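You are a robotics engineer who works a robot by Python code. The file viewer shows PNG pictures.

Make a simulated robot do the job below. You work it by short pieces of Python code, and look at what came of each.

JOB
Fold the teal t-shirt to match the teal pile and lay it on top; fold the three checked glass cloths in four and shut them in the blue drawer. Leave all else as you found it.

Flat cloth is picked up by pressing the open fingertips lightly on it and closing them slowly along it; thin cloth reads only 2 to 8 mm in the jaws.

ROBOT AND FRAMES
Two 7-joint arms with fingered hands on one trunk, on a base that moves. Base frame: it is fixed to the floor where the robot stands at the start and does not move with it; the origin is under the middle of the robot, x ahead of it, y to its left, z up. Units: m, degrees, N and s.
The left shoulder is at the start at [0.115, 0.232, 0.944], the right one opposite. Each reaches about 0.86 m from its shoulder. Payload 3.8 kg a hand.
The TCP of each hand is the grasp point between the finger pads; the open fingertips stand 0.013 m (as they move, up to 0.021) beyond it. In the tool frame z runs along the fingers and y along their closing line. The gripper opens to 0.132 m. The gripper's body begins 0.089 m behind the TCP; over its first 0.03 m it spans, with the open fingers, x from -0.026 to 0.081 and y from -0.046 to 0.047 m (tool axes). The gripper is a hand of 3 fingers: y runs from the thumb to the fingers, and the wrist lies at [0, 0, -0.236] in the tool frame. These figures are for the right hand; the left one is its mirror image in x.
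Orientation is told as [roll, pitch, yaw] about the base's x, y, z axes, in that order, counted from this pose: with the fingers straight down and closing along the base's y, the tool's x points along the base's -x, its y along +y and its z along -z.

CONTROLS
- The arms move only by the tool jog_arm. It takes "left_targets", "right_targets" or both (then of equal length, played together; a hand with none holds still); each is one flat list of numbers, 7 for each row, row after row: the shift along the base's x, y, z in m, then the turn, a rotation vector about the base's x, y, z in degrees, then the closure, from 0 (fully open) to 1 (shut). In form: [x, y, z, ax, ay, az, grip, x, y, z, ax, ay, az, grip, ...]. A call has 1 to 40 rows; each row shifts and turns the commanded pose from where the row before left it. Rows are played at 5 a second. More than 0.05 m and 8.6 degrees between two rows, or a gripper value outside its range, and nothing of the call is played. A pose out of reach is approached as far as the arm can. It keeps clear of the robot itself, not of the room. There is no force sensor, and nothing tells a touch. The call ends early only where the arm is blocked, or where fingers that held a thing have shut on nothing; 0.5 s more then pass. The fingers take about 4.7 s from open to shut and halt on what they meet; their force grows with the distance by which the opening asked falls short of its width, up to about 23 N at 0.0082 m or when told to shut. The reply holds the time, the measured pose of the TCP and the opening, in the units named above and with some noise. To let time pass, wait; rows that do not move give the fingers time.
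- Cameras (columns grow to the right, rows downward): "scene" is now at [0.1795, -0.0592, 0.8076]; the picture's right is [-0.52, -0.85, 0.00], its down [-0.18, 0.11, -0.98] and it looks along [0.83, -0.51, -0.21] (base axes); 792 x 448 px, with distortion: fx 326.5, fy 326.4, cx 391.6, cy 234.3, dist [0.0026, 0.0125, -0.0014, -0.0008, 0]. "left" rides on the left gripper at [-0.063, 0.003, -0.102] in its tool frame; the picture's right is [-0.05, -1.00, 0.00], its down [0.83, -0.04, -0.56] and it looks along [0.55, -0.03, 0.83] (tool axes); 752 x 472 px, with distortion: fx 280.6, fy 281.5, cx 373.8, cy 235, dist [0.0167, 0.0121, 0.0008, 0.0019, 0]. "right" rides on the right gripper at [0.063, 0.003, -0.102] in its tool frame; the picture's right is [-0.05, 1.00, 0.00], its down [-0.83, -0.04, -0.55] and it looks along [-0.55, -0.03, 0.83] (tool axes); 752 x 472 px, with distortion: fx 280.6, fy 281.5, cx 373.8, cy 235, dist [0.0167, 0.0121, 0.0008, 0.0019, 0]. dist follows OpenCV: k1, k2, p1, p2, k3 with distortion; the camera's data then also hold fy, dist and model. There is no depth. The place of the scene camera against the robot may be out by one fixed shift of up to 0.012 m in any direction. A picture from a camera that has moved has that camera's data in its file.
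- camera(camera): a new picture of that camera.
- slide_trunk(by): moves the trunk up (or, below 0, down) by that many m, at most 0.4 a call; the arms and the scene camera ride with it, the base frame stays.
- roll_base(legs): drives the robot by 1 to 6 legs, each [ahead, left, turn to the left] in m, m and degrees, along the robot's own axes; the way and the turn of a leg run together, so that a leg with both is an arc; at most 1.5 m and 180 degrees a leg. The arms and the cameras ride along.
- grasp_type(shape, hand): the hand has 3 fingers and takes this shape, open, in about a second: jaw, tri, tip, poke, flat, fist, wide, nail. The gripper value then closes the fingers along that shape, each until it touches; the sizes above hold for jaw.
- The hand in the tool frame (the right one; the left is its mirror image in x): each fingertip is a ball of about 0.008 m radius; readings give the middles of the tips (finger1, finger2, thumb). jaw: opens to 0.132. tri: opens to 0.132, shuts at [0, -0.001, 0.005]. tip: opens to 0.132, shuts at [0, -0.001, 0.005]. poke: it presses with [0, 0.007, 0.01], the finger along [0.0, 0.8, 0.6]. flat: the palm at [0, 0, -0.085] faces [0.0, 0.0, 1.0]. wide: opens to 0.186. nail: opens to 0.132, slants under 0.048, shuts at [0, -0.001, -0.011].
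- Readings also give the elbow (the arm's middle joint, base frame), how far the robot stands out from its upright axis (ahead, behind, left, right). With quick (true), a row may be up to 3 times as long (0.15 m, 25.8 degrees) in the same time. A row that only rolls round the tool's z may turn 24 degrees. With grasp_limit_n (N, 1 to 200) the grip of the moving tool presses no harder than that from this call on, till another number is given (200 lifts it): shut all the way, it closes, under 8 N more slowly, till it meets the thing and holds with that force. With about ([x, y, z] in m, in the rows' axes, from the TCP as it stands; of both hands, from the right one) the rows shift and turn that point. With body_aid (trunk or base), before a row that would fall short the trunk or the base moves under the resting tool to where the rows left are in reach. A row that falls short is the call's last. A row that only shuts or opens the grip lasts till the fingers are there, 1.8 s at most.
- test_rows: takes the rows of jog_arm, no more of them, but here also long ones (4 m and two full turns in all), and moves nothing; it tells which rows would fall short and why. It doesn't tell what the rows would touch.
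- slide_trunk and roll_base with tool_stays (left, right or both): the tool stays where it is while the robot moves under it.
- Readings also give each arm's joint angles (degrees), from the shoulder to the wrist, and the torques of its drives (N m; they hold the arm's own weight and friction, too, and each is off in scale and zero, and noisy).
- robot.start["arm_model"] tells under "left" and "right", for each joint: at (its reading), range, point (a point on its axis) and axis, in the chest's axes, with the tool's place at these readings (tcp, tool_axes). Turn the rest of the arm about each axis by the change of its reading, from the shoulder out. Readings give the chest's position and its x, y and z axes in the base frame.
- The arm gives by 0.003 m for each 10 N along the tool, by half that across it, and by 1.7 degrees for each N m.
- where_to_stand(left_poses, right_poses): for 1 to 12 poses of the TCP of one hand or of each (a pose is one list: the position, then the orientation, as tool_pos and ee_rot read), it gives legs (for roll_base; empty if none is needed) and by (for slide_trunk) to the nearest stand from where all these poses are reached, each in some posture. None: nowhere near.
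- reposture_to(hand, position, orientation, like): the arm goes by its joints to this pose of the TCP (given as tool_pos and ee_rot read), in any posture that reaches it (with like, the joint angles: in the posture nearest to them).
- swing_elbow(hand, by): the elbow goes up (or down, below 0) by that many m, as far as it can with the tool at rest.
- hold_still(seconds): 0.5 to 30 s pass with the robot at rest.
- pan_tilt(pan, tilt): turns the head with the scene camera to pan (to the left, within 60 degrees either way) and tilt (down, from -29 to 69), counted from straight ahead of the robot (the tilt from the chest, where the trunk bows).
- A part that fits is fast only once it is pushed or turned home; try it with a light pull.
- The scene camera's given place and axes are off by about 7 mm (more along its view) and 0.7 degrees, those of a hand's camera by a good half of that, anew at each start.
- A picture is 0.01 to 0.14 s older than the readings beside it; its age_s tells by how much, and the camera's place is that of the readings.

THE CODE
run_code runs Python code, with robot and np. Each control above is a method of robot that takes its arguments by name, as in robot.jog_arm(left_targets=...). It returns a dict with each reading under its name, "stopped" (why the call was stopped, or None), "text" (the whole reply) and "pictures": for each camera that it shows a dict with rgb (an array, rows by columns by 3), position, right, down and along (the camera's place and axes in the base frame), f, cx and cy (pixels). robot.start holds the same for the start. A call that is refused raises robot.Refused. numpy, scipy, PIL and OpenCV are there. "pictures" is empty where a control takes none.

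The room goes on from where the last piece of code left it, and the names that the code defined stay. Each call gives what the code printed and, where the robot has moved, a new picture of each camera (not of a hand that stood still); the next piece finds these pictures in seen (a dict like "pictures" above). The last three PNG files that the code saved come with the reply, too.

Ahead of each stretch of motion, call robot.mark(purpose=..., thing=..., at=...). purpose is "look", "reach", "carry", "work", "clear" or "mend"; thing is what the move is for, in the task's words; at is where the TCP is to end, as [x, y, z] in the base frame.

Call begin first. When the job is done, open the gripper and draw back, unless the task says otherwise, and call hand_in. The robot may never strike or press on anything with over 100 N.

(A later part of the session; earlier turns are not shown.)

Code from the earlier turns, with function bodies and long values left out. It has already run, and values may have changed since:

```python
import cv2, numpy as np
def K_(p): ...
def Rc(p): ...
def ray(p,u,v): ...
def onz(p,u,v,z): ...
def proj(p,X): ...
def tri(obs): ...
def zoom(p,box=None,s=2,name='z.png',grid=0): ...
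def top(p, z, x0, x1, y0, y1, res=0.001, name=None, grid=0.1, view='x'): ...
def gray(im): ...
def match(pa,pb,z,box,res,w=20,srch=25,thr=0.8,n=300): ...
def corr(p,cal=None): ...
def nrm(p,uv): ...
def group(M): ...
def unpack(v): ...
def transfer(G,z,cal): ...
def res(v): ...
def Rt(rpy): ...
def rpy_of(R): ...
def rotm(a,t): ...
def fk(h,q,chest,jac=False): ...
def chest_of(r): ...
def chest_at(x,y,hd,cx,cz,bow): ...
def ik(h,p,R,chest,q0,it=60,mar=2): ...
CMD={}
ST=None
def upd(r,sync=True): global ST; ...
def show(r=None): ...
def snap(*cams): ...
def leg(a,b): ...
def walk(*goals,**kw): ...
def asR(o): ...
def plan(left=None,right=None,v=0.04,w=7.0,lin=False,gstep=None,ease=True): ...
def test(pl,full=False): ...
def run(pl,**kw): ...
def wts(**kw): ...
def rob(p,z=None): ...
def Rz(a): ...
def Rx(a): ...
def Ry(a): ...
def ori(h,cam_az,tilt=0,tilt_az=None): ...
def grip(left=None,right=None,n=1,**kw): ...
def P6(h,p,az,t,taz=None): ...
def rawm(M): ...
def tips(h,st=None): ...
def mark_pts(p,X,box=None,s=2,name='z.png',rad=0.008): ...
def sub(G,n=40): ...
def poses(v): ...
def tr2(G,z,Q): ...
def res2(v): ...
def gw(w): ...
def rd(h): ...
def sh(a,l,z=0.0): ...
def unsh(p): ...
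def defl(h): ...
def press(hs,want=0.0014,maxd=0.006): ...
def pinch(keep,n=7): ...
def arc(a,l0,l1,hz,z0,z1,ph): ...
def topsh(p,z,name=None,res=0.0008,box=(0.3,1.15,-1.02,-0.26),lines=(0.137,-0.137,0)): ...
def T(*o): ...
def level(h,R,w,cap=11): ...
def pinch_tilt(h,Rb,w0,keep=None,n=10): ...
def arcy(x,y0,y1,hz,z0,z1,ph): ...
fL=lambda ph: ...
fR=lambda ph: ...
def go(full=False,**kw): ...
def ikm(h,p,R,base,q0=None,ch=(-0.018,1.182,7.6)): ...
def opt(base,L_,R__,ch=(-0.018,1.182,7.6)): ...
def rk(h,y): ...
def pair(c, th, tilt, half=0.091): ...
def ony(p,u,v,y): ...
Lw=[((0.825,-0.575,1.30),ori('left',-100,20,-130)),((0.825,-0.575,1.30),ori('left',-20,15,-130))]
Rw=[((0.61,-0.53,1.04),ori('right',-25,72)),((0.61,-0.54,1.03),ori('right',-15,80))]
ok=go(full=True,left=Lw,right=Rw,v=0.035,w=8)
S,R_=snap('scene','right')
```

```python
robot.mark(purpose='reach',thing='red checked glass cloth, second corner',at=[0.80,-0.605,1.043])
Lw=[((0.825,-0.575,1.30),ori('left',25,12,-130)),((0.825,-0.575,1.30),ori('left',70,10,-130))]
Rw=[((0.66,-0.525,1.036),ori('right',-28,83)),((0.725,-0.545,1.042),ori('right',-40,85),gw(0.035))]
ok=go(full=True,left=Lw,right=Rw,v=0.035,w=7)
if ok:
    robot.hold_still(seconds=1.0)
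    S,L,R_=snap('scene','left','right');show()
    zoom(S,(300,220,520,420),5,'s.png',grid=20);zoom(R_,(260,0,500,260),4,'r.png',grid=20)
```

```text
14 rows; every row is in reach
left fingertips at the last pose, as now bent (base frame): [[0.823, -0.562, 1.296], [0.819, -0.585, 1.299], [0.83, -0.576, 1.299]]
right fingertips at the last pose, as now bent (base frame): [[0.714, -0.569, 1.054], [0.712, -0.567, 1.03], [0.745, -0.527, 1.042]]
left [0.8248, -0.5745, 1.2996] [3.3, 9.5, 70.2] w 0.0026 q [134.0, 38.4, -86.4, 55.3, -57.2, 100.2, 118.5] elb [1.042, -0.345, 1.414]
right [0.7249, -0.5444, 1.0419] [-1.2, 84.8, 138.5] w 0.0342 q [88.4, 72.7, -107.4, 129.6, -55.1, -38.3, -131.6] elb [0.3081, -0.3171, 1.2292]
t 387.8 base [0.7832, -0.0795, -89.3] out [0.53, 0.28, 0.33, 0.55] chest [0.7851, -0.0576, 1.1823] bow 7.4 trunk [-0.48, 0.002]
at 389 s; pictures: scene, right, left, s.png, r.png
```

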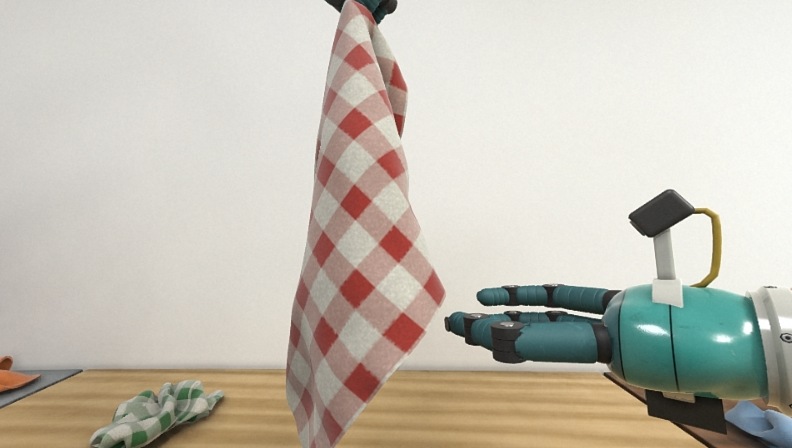

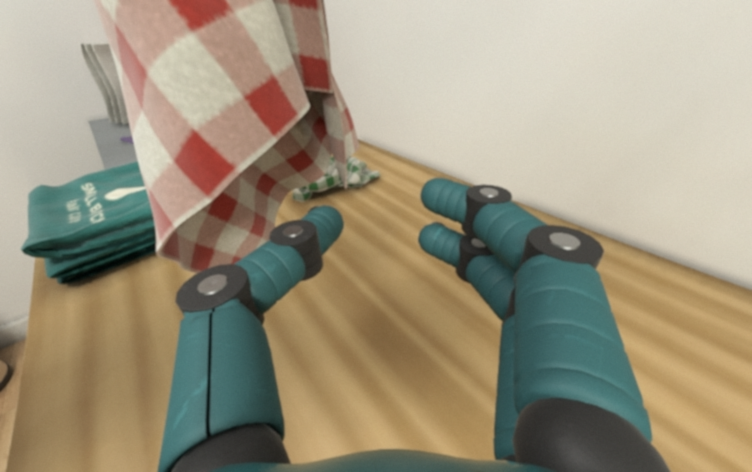

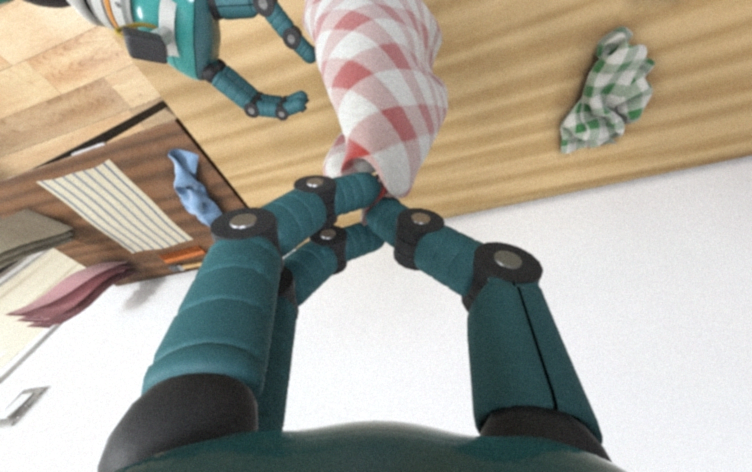

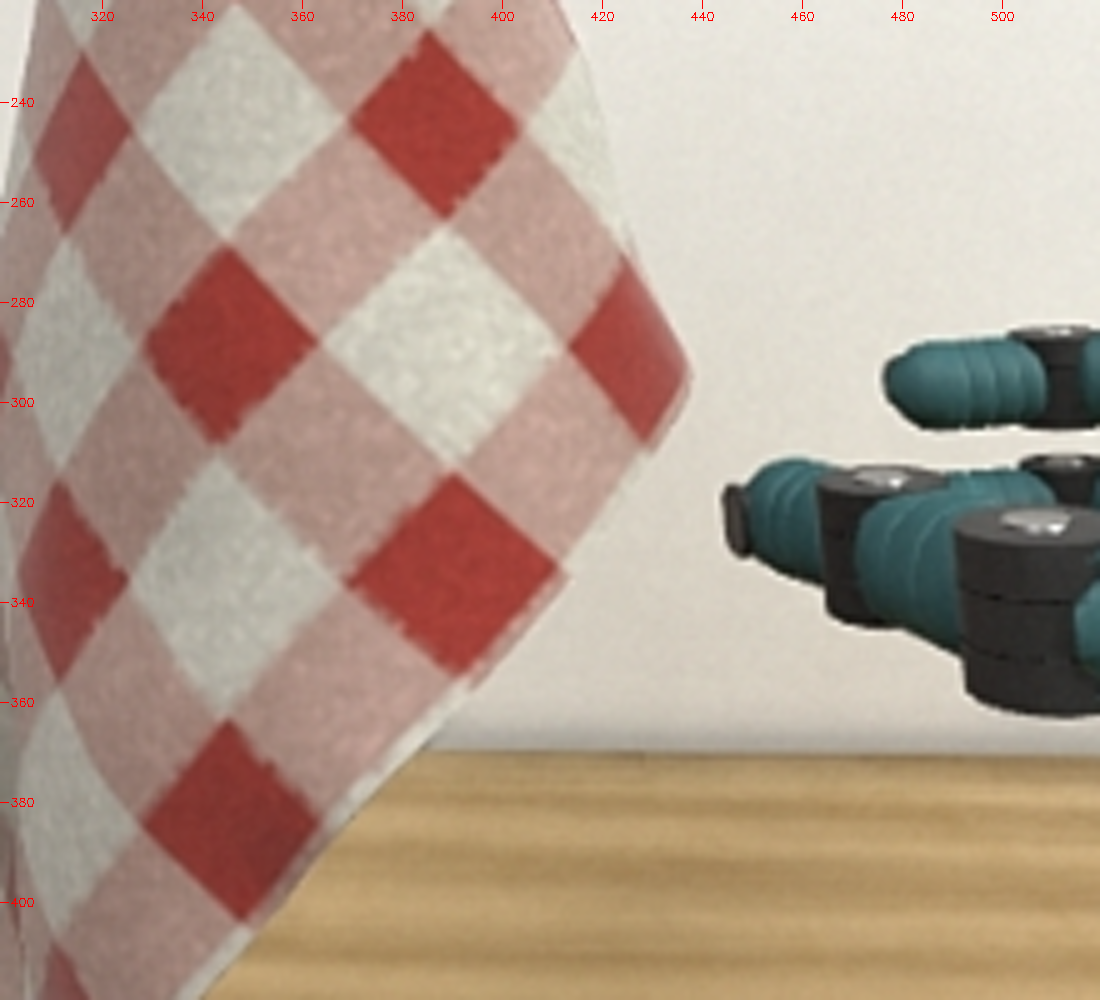

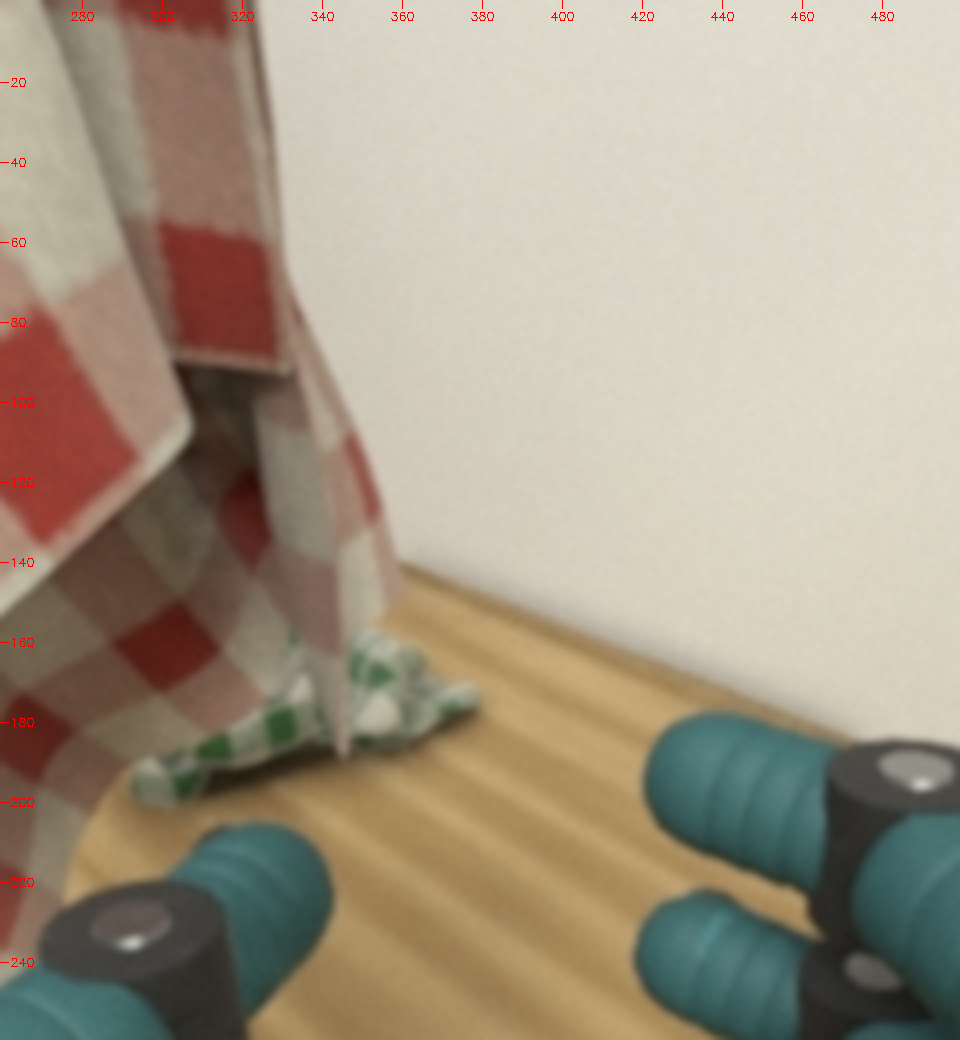

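```python
Dp=onz(R_,345,188,1.025);print(Dp,onz(R_,345,188,1.02),onz(R_,345,188,1.03))
R1=R_
ok=go(full=True,right=[((Dp[0]-0.036,Dp[1]+0.012,1.042),ori('right',-22,85),gw(0.03))],v=0.02,w=6)
S,R_=snap('scene','right');rd('right')
zoom(R_,(260,40,500,300),4,'r.png',grid=20)
```

```text
[ 0.7913 -0.5696  1.025 ] [ 0.7988 -0.5743  1.02  ] [ 0.7838 -0.5648  1.03  ]
4 rows; every row is in reach
right fingertips at the last pose, as now bent (base frame): [[0.753, -0.584, 1.054], [0.75, -0.583, 1.03], [0.769, -0.535, 1.042]]
right cmd [ 0.7553 -0.5576  1.042 ] meas [0.7558, -0.5571, 1.0423] [-2.1, 85.2, 155.7] w 0.0312 tq [16.61, 4.79, 5.14, 0.86, -0.07, -1.27, 0.06] tips [[0.0119, 0.0232, 0.0044], [-0.0125, 0.0229, 0.0059], [0.0001, -0.0239, 0.0044]]
at 394 s; pictures: scene, right, r.png
```

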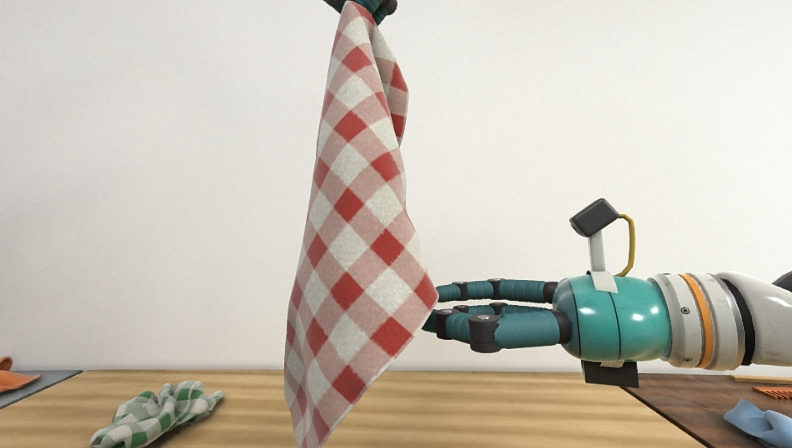

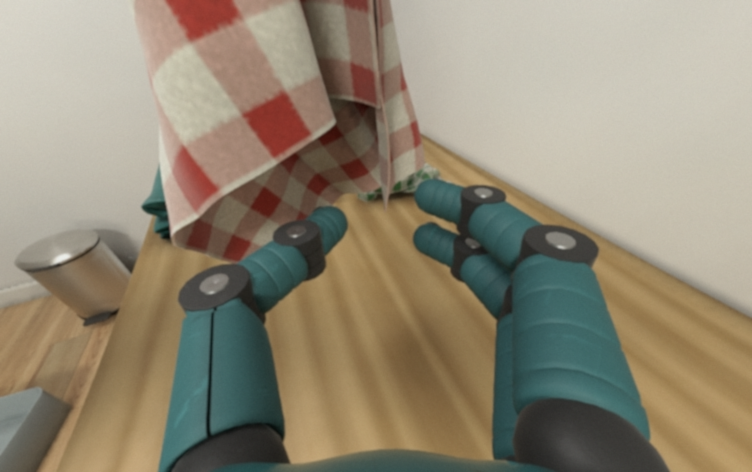

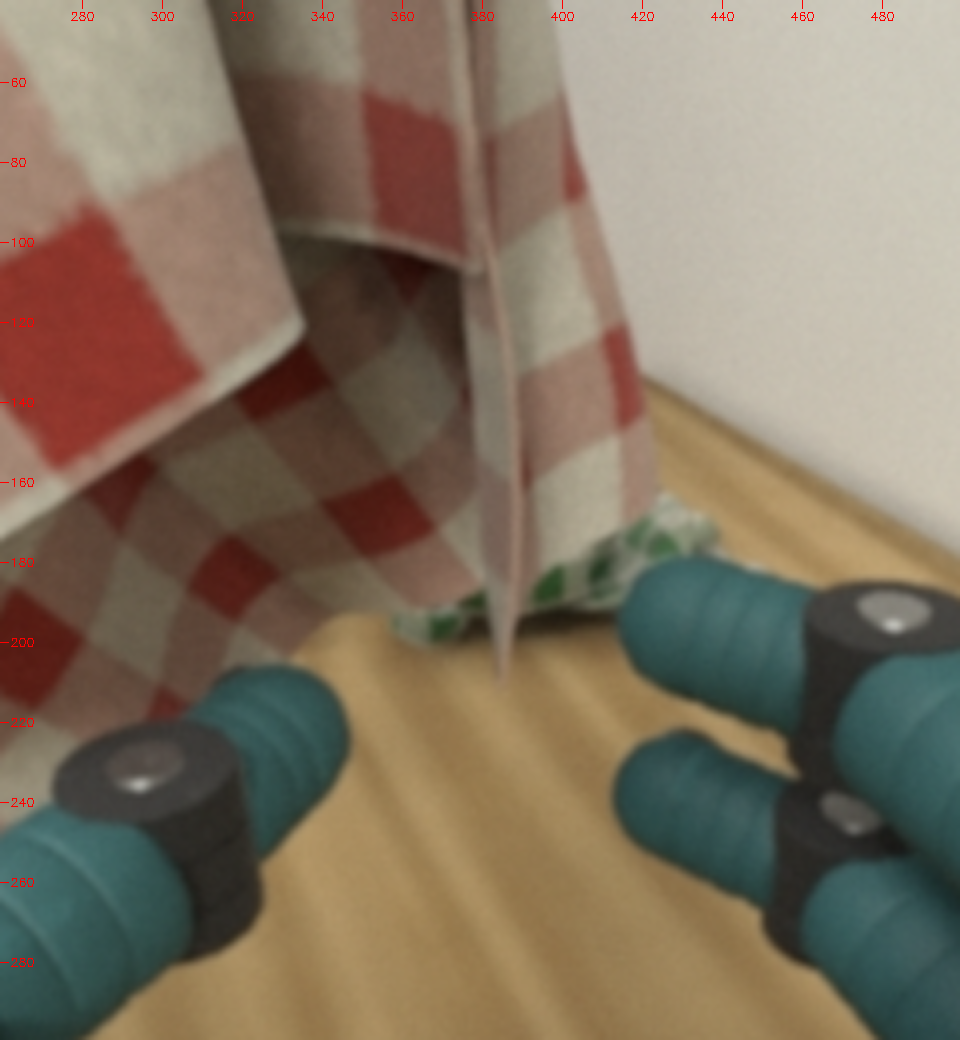

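```python
S,R2=snap('scene','right')
D=T((R1,345,188),(R_,385,210));print(onz(R_,385,210,1.025),onz(R_,385,210,1.02))
T((R1,332,93),(R_,378,108))
zoom(R2,(260,40,500,300),4,'r.png',grid=20)
```

```text
[ 0.8112 -0.5827  1.0108] sh [ 0.4445 -0.118 ] [[0.8, 0.9], [-0.7, -1.1]]
[ 0.7903 -0.5742  1.025 ] [ 0.7971 -0.5771  1.02  ]
[ 0.8048 -0.5783  1.0797] sh [ 0.4382 -0.1136] [[0.6, 1.4], [-0.5, -1.6]]
at 394 s; pictures: r.png
```

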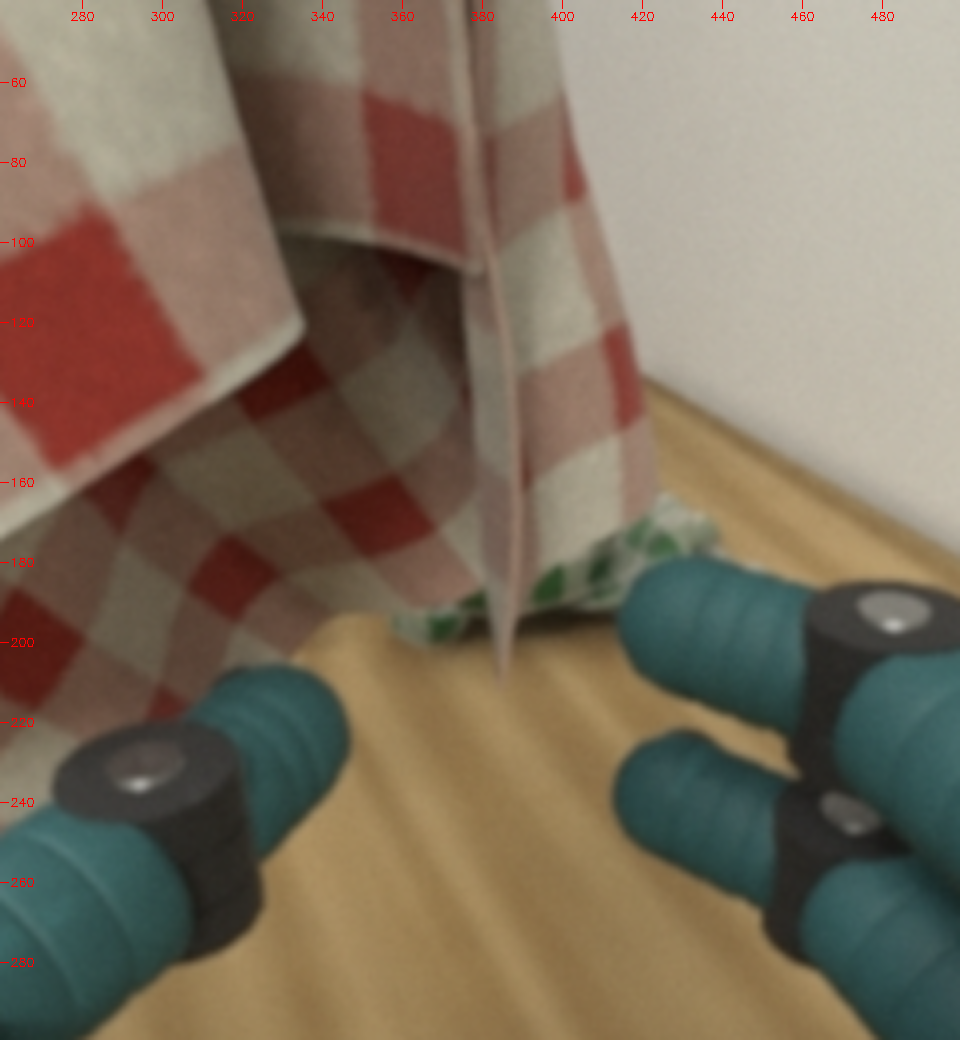

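```python
ok=go(right=[((0.787,-0.572,1.040),)],v=0.012)
S,R3=snap('scene','right');rd('right')
zoom(R3,(260,80,500,340),4,'r.png',grid=20)
```

```text
right cmd [ 0.787 -0.572  1.04 ] meas [0.7872, -0.571, 1.0398] [-1.8, 85.2, 155.9] w 0.0313 tq [16.88, 4.67, 5.84, 0.78, -0.07, -1.15, 0.07] tips [[0.0119, 0.0232, 0.0044], [-0.0125, 0.0229, 0.0059], [0.0001, -0.0239, 0.0044]]
at 395 s; pictures: scene, right, r.png
```

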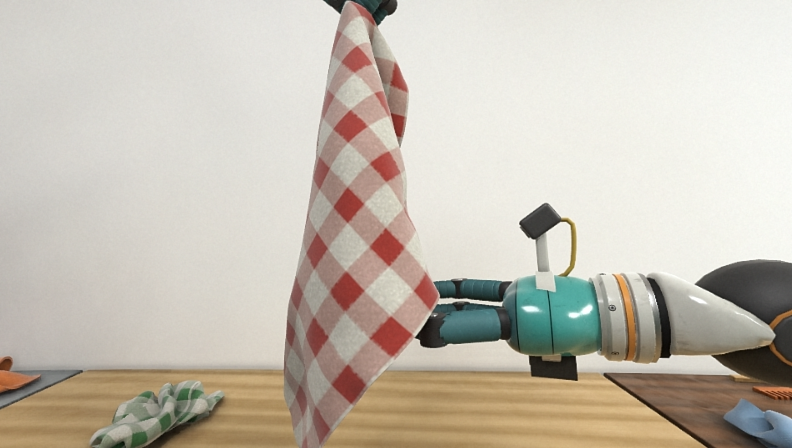

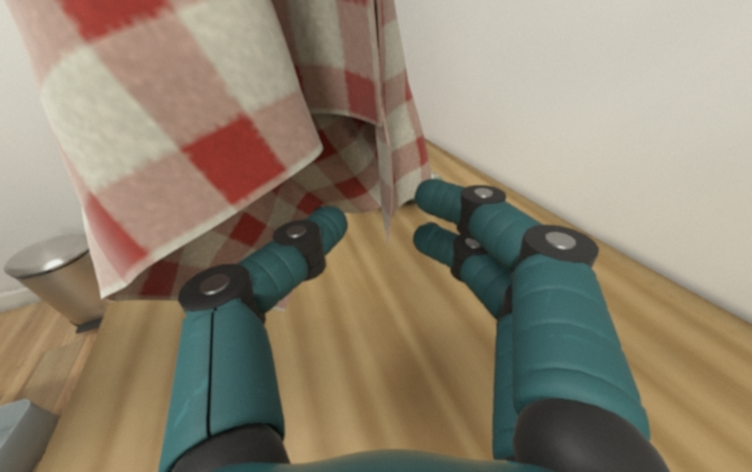

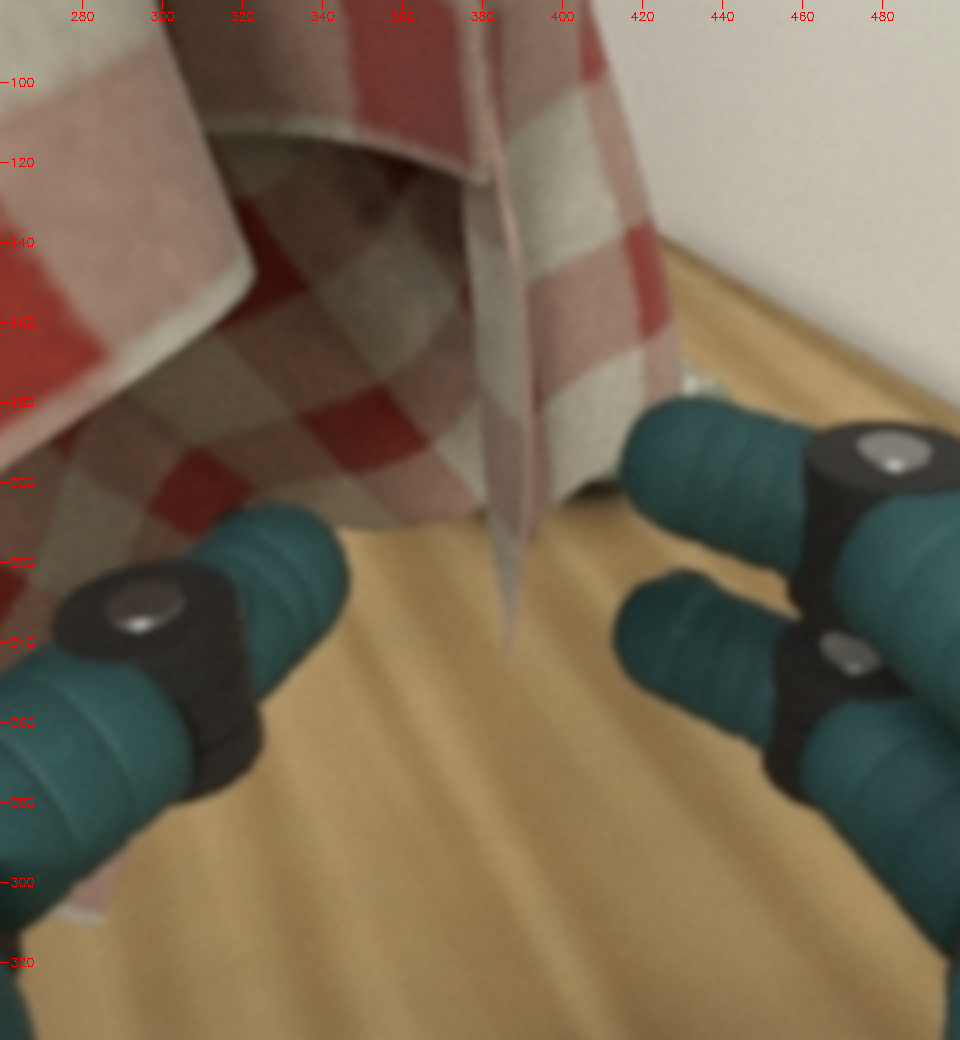

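```python
D=T((R2,385,210),(R3,386,243));Bc=T((R2,378,108),(R3,379,126))
print(ST['right_tool_pos'],CMD['right'][1].T@(D-np.array(ST['right_tool_pos'])))
```

```text
[ 0.7972 -0.5771  1.02  ] sh [ 0.4306 -0.1124] [[-0.0, 0.0], [0.0, 0.0]]
[ 0.7991 -0.5765  1.0805] sh [ 0.4325 -0.1117] [[0.6, -0.0], [-0.7, 0.1]]
[0.7872, -0.571, 1.0398] [-0.0187  0.002   0.0132]
at 395 s; pictures: none, as the robot has not moved
```

```python
Rr=CMD['right'][1]
ok=go(right=[(CMD['right'][0]+Rr@[0.0,0.002,0.022],)],v=0.01)
grip(right=1.0,n=4);grip(right=1.0)
S,R3=snap('scene','right');rd('right')
zoom(R3,(260,80,500,340),4,'r.png',grid=20)
```

```text
right cmd [ 0.8066 -0.5821  1.0381] meas [0.8075, -0.5815, 1.0386] [-1.3, 85.2, 156.5] w 0.0 tq [17.53, 4.81, 5.56, 0.53, -0.11, -1.2, 0.12] tips [[0.0125, 0.0014, 0.0045], [-0.0126, -0.0048, 0.0017], [0.0003, 0.0035, 0.0012]]
at 400 s; pictures: scene, right, r.png
```

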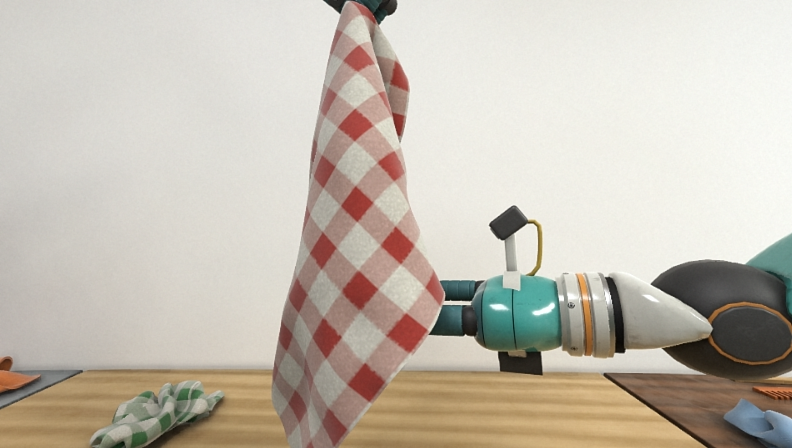

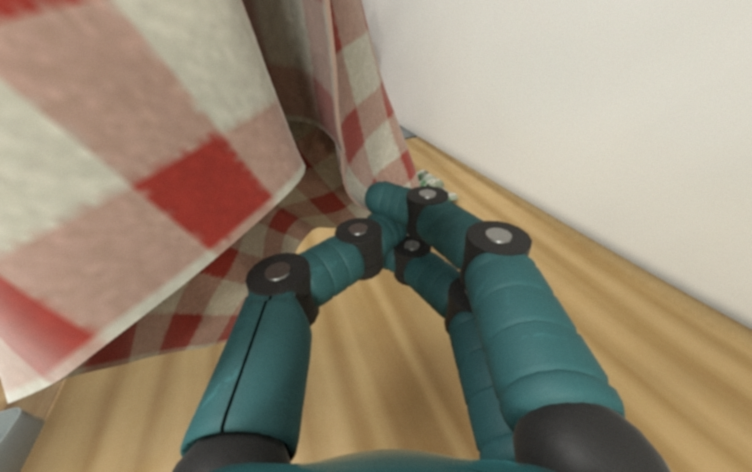

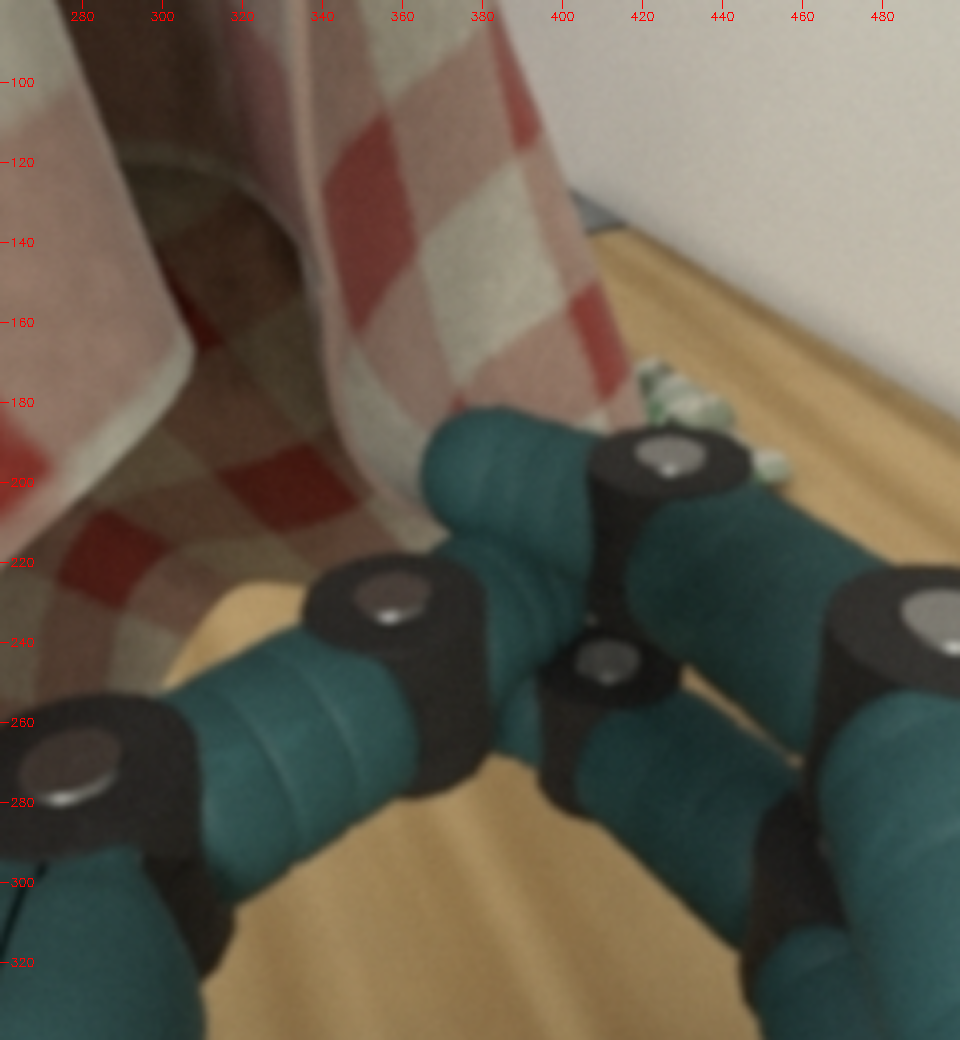

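```python
robot.mark(purpose='work',thing='red checked glass cloth: spread between the hands',at=[0.66,-0.56,1.16])
ok=go(left=[((0.835,-0.572,1.29),ori('left',50,10,-130))],right=[((0.755,-0.575,1.055),ori('right',-15,75))],v=0.015,w=6)
S,R3=snap('scene','right');rd('right')
zoom(R3,(260,80,500,340),4,'r.png',grid=20);zoom(S,(320,180,560,400),4,'s.png',grid=20)
```

```text
right cmd [ 0.755 -0.575  1.055] meas [0.7553, -0.575, 1.0552] [-0.4, 74.8, 164.6] w 0.0 tq [17.31, 2.54, 5.17, -1.19, 0.1, -0.91, 0.06] tips [[0.0125, 0.0014, 0.0045], [-0.0126, -0.0048, 0.0017], [0.0003, 0.0035, 0.0012]]
at 402 s; pictures: scene, right, left, r.png, s.png
```

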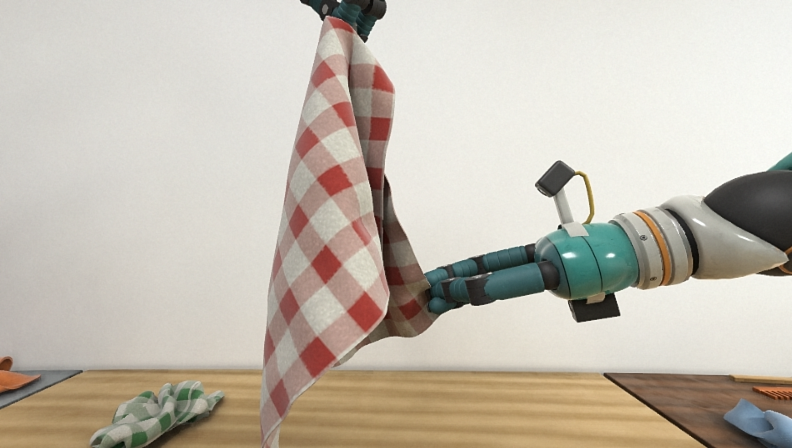

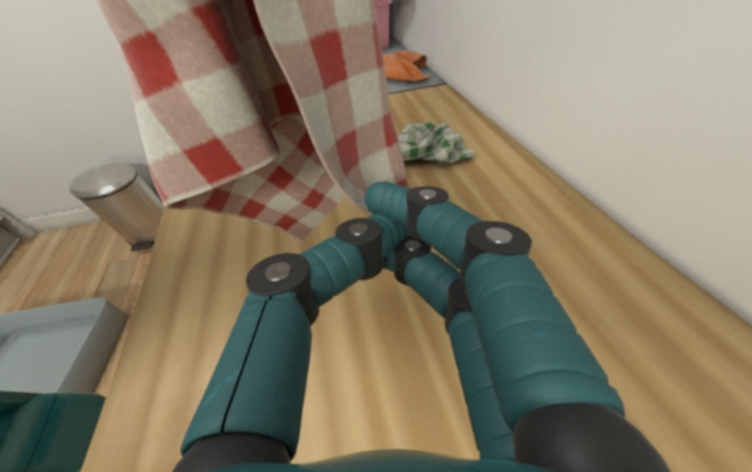

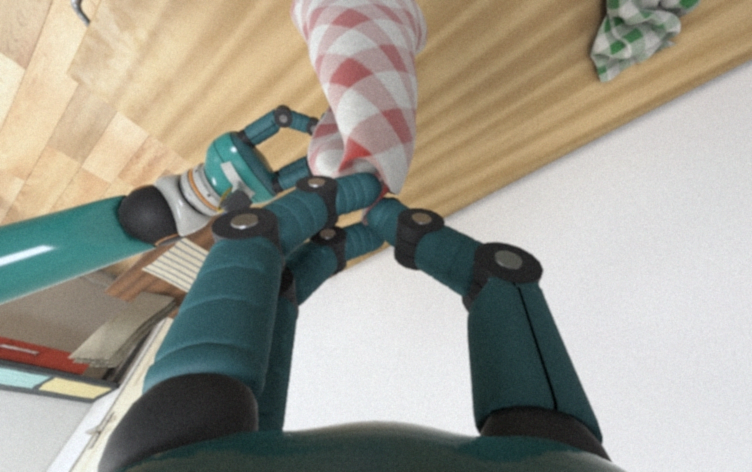

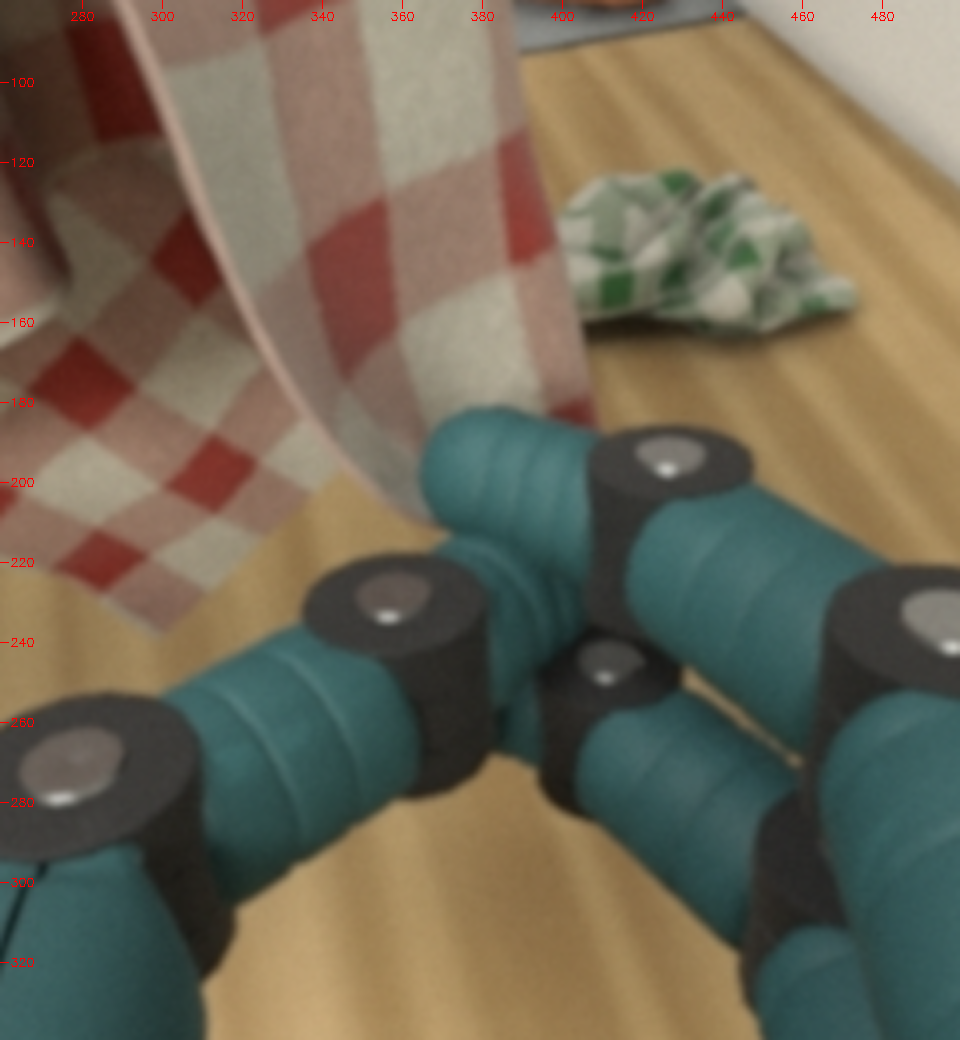

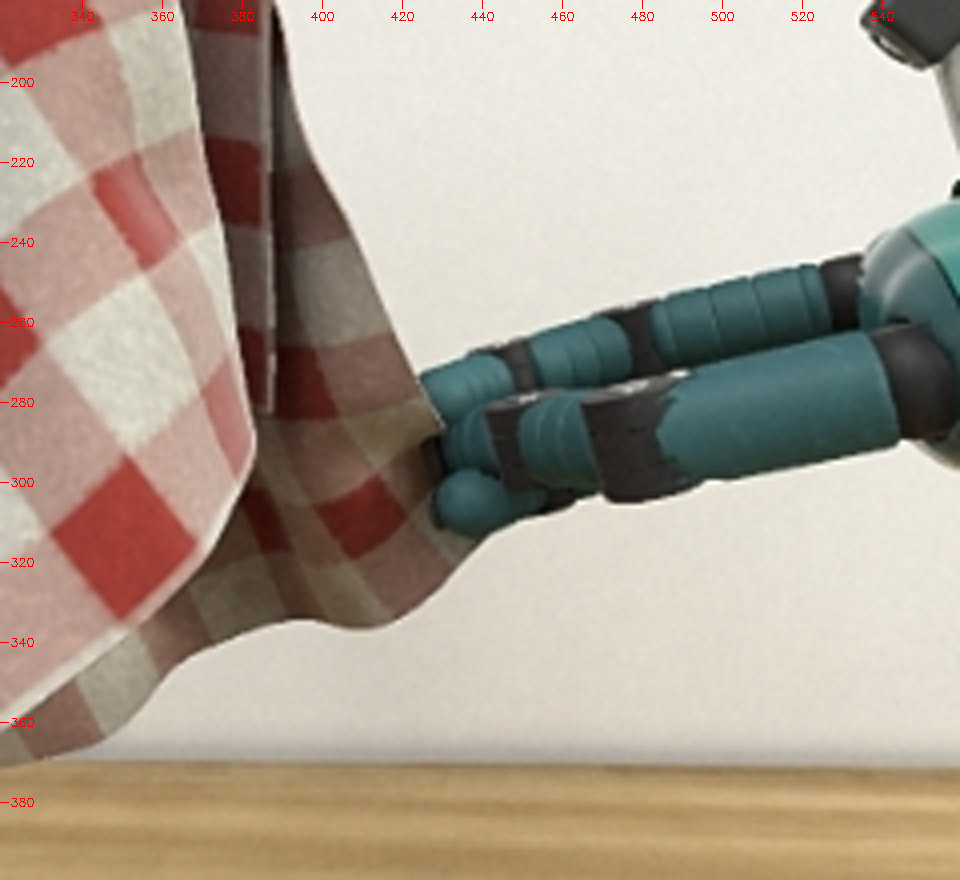

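```python
Lw=[((0.86,-0.555,1.255),ori('left',0,8,-110)),((0.885,-0.535,1.20),ori('left',-50,10,-95)),((0.90,-0.52,1.15),ori('left',-90,12,-90))]
Rw=[((0.695,-0.56,1.085),ori('right',-8,52)),((0.662,-0.54,1.12),ori('right',-3,30,-15)),((0.655,-0.52,1.15),ori('right',0,14,-50))]
ok=go(full=True,left=Lw,right=Rw,v=0.025,w=8)
if ok:
    upd(robot.pan_tilt(pan=0,tilt=14),sync=False)
    S,L,R_=snap('scene','left','right');rd('left');rd('right');show()
    zoom(S,(150,0,650,448),2.2,'s.png',grid=20)
```

```text
19 rows; right hand would fall short: row 9, 10, 11, 12, 13, 14, 15, 16, 17, 18, 19 (row 9: joint 3, 5 at its end (1 is at the shoulder); short by 0.003 m and 1.0 degrees; another posture of the arm reaches the last pose; with body_aid the robot looks for a place from which the rows are in reach)
left fingertips at the last pose, as now bent (base frame): [[0.906, -0.532, 1.149], [0.902, -0.508, 1.145], [0.895, -0.52, 1.149]]
right fingertips at the last pose, as now bent (base frame): [[0.668, -0.521, 1.147], [0.644, -0.515, 1.145], [0.656, -0.524, 1.15]]
NOT RUN: right hand would fall short: row 9, 10, 11, 12, 13, 14, 15, 16, 17, 18, 19 (row 9: joint 3, 5 at its end (1 is at the shoulder); short by 0.003 m and 1.0 degrees; another posture of the arm reaches the last pose; with body_aid the robot looks for a place from which the rows are in reach)
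left fingertips at the last pose, as now bent (base frame): [[0.906, -0.532, 1.149], [0.902, -0.508, 1.145], [0.895, -0.52, 1.149]]
right fingertips at the last pose, as now bent (base frame): [[0.668, -0.521, 1.147], [0.644, -0.515, 1.145], [0.656, -0.524, 1.15]]
at 404 s; pictures: scene
```

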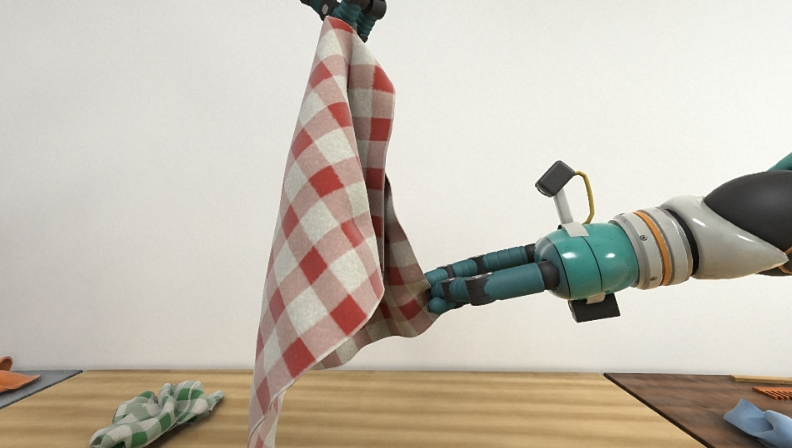

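```python
show()
ch=chest_of(ST);q0=np.array(ST['right_joint angles'])
m,q1,pts=ikm('right',(0.655,-0.52,1.15),ori('right',0,14,-50),ST['robot x, y, heading'],q0=[110,50,-65,100,-95,95,-110]);print(m,np.round(q1))
def descr(h,R):
    z=R[:,2];cam=R[:,0]*(1 if h=='right' else -1)
    return 'tilt %.0f az %.0f cam %s'%(np.degrees(np.arccos(-z[2])),np.degrees(np.arctan2(z[1],z[0])),np.round(cam,2))
for s in np.linspace(0,1,9):
    q=q0+(q1-q0)*s;p,R,_=fk('right',q,ch);print(np.round(q),np.round(p,3),descr('right',R))
```

```text
left [0.8354, -0.5721, 1.2898] [0.1, 9.9, 50.1] w 0.0023 q [131.5, 41.0, -83.6, 59.6, -59.2, 99.9, 100.3] elb [1.0589, -0.347, 1.407]
right [0.7553, -0.575, 1.0552] [-0.4, 74.8, 164.6] w 0.0 q [107.3, 64.6, -119.8, 105.4, -124.9, -29.4, -52.6] elb [0.3599, -0.3481, 1.2917]
t 402.0 base [0.7832, -0.0795, -89.3] out [0.54, 0.28, 0.34, 0.51] chest [0.785, -0.057, 1.1829] bow 7.2 trunk [-0.48, 0.002]
20 [ 100.   64.  -58.  107.  -77.   94. -111.]
[ 107.   65. -120.  105. -125.  -29.  -53.] [ 0.755 -0.576  1.056] tilt 75 az -15 cam [ 0.25 -0.07  0.97]
[ 106.   65. -112.  106. -119.  -14.  -60.] [ 0.76  -0.614  1.067] tilt 70 az -25 cam [ 0.35 -0.03  0.93]
[ 106.   64. -104.  106. -113.    1.  -67.] [ 0.758 -0.639  1.078] tilt 65 az -33 cam [ 0.47 -0.03  0.88]
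[ 105.   64.  -97.  106. -107.   17.  -74.] [ 0.751 -0.65   1.087] tilt 59 az -40 cam [ 0.58 -0.07  0.81]
[ 104.   64.  -89.  106. -101.   32.  -82.] [ 0.739 -0.646  1.096] tilt 51 az -45 cam [ 0.69 -0.12  0.71]
[103.  64. -81. 106. -95.  48. -89.] [ 0.725 -0.628  1.106] tilt 43 az -48 cam [ 0.79 -0.15  0.59]
[102.  64. -73. 107. -89.  63. -96.] [ 0.707 -0.598  1.118] tilt 34 az -50 cam [ 0.88 -0.15  0.45]
[ 101.   64.  -66.  107.  -83.   78. -103.] [ 0.685 -0.559  1.133] tilt 24 az -50 cam [ 0.95 -0.09  0.3 ]
[ 100.   64.  -58.  107.  -77.   94. -111.] [ 0.656 -0.515  1.154] tilt 14 az -51 cam [0.99 0.01 0.16]
at 404 s; pictures: none, as the robot has not moved
```

```python
Rw=[((0.70,-0.575,1.085),ori('right',-22,60,-36)),((0.665,-0.55,1.12),ori('right',-12,38,-50)),((0.655,-0.52,1.15),ori('right',0,14,-50))]
ok=go(full=True,left=Lw,right=Rw,v=0.025,w=8)
if ok:
    upd(robot.pan_tilt(pan=0,tilt=14),sync=False)
    S,L,R_=snap('scene','left','right');rd('left');rd('right');show()
    zoom(S,(150,0,650,448),2.2,'s.png',grid=20)
```

```text
19 rows; every row is in reach
left fingertips at the last pose, as now bent (base frame): [[0.906, -0.532, 1.149], [0.902, -0.508, 1.145], [0.895, -0.52, 1.149]]
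right fingertips at the last pose, as now bent (base frame): [[0.669, -0.521, 1.147], [0.644, -0.515, 1.145], [0.656, -0.524, 1.15]]
left cmd [ 0.9  -0.52  1.15] meas [0.8999, -0.5191, 1.1504] [-0.2, -12.0, -90.0] w 0.002 tq [10.63, 2.84, 6.66, -2.09, -0.06, -0.03, -0.03] tips [[-0.0123, 0.0042, 0.0032], [0.0117, 0.0041, 0.0038], [0.0002, -0.005, 0.0012]]
right cmd [ 0.655 -0.52   1.15 ] meas [0.6554, -0.5192, 1.15] [10.7, 9.0, -179.2] w 0.0 tq [15.02, 1.2, 4.81, -3.4, -0.19, -0.33, 0.09] tips [[0.0123, -0.0008, 0.0037], [-0.0126, -0.0048, 0.0017], [0.0003, 0.0035, 0.0012]]
left [0.8999, -0.5191, 1.1504] [-0.2, -12.0, -90.0] w 0.002 q [112.7, 58.0, -72.5, 103.7, -76.4, 93.1, -19.1] elb [1.1711, -0.353, 1.332]
right [0.6554, -0.5192, 1.15] [10.7, 9.0, -179.2] w 0.0 q [132.2, 67.9, -102.3, 106.7, -60.1, 70.6, -120.4] elb [0.378, -0.2989, 1.3946]
t 410.1 base [0.7832, -0.0795, -89.3] out [0.5, 0.28, 0.44, 0.48] chest [0.7852, -0.058, 1.182] bow 7.5 trunk [-0.48, 0.002]
at 410 s; pictures: scene, right, left, s.png
```

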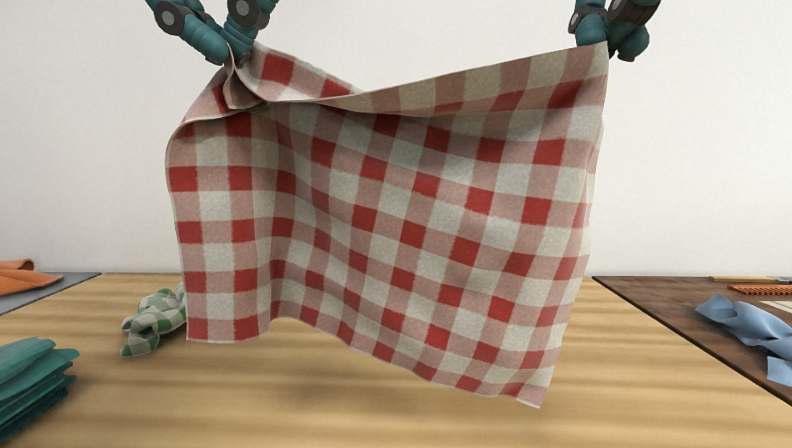

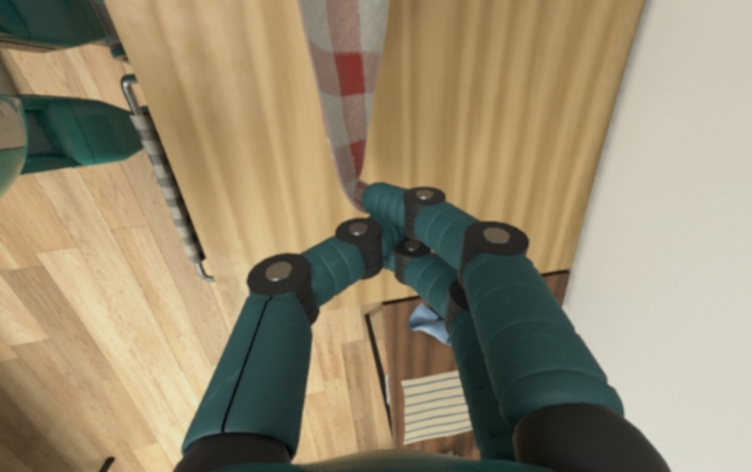

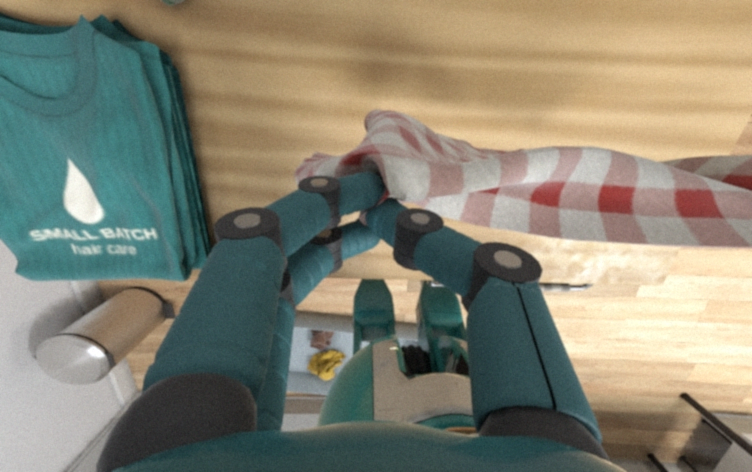

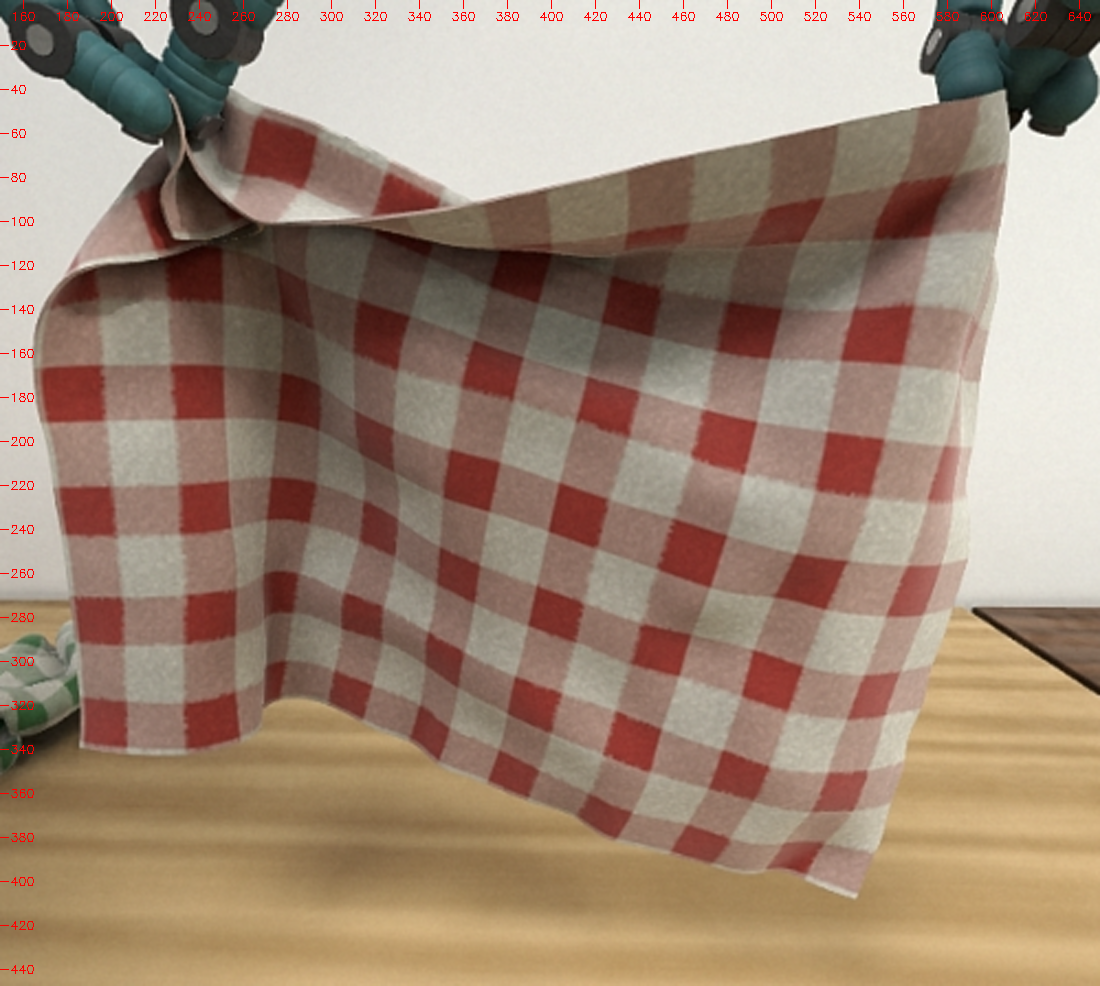

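```python
zoom(L,(260,80,752,280),2.8,'l.png',grid=20)
Bp=T((S,186,339),(L,298,172))
for uv,y in[((540,407),-0.52),((540,407),-0.54),((186,339),-0.53),((186,339),-0.56),((280,317),-0.58),((605,42),-0.515),((165,150),-0.52)]: print(uv,ony(S,*uv,y))
```

```text
[ 0.9664 -0.5107  0.9456] sh [ 0.6002 -0.0468] [[-26.8, -0.2], [13.8, -7.0]]
(540, 407) [ 0.6633 -0.52    0.879 ]
(540, 407) [ 0.6527 -0.54    0.8608]
(186, 339) [ 0.96   -0.53    0.9331]
(186, 339) [ 0.9817 -0.56    0.9137]
(280, 317) [ 0.8994 -0.58    0.9264]
(605, 42) [ 0.6596 -0.515   1.1512]
(165, 150) [ 0.9443 -0.52    1.086 ]
at 410 s; pictures: l.png
```

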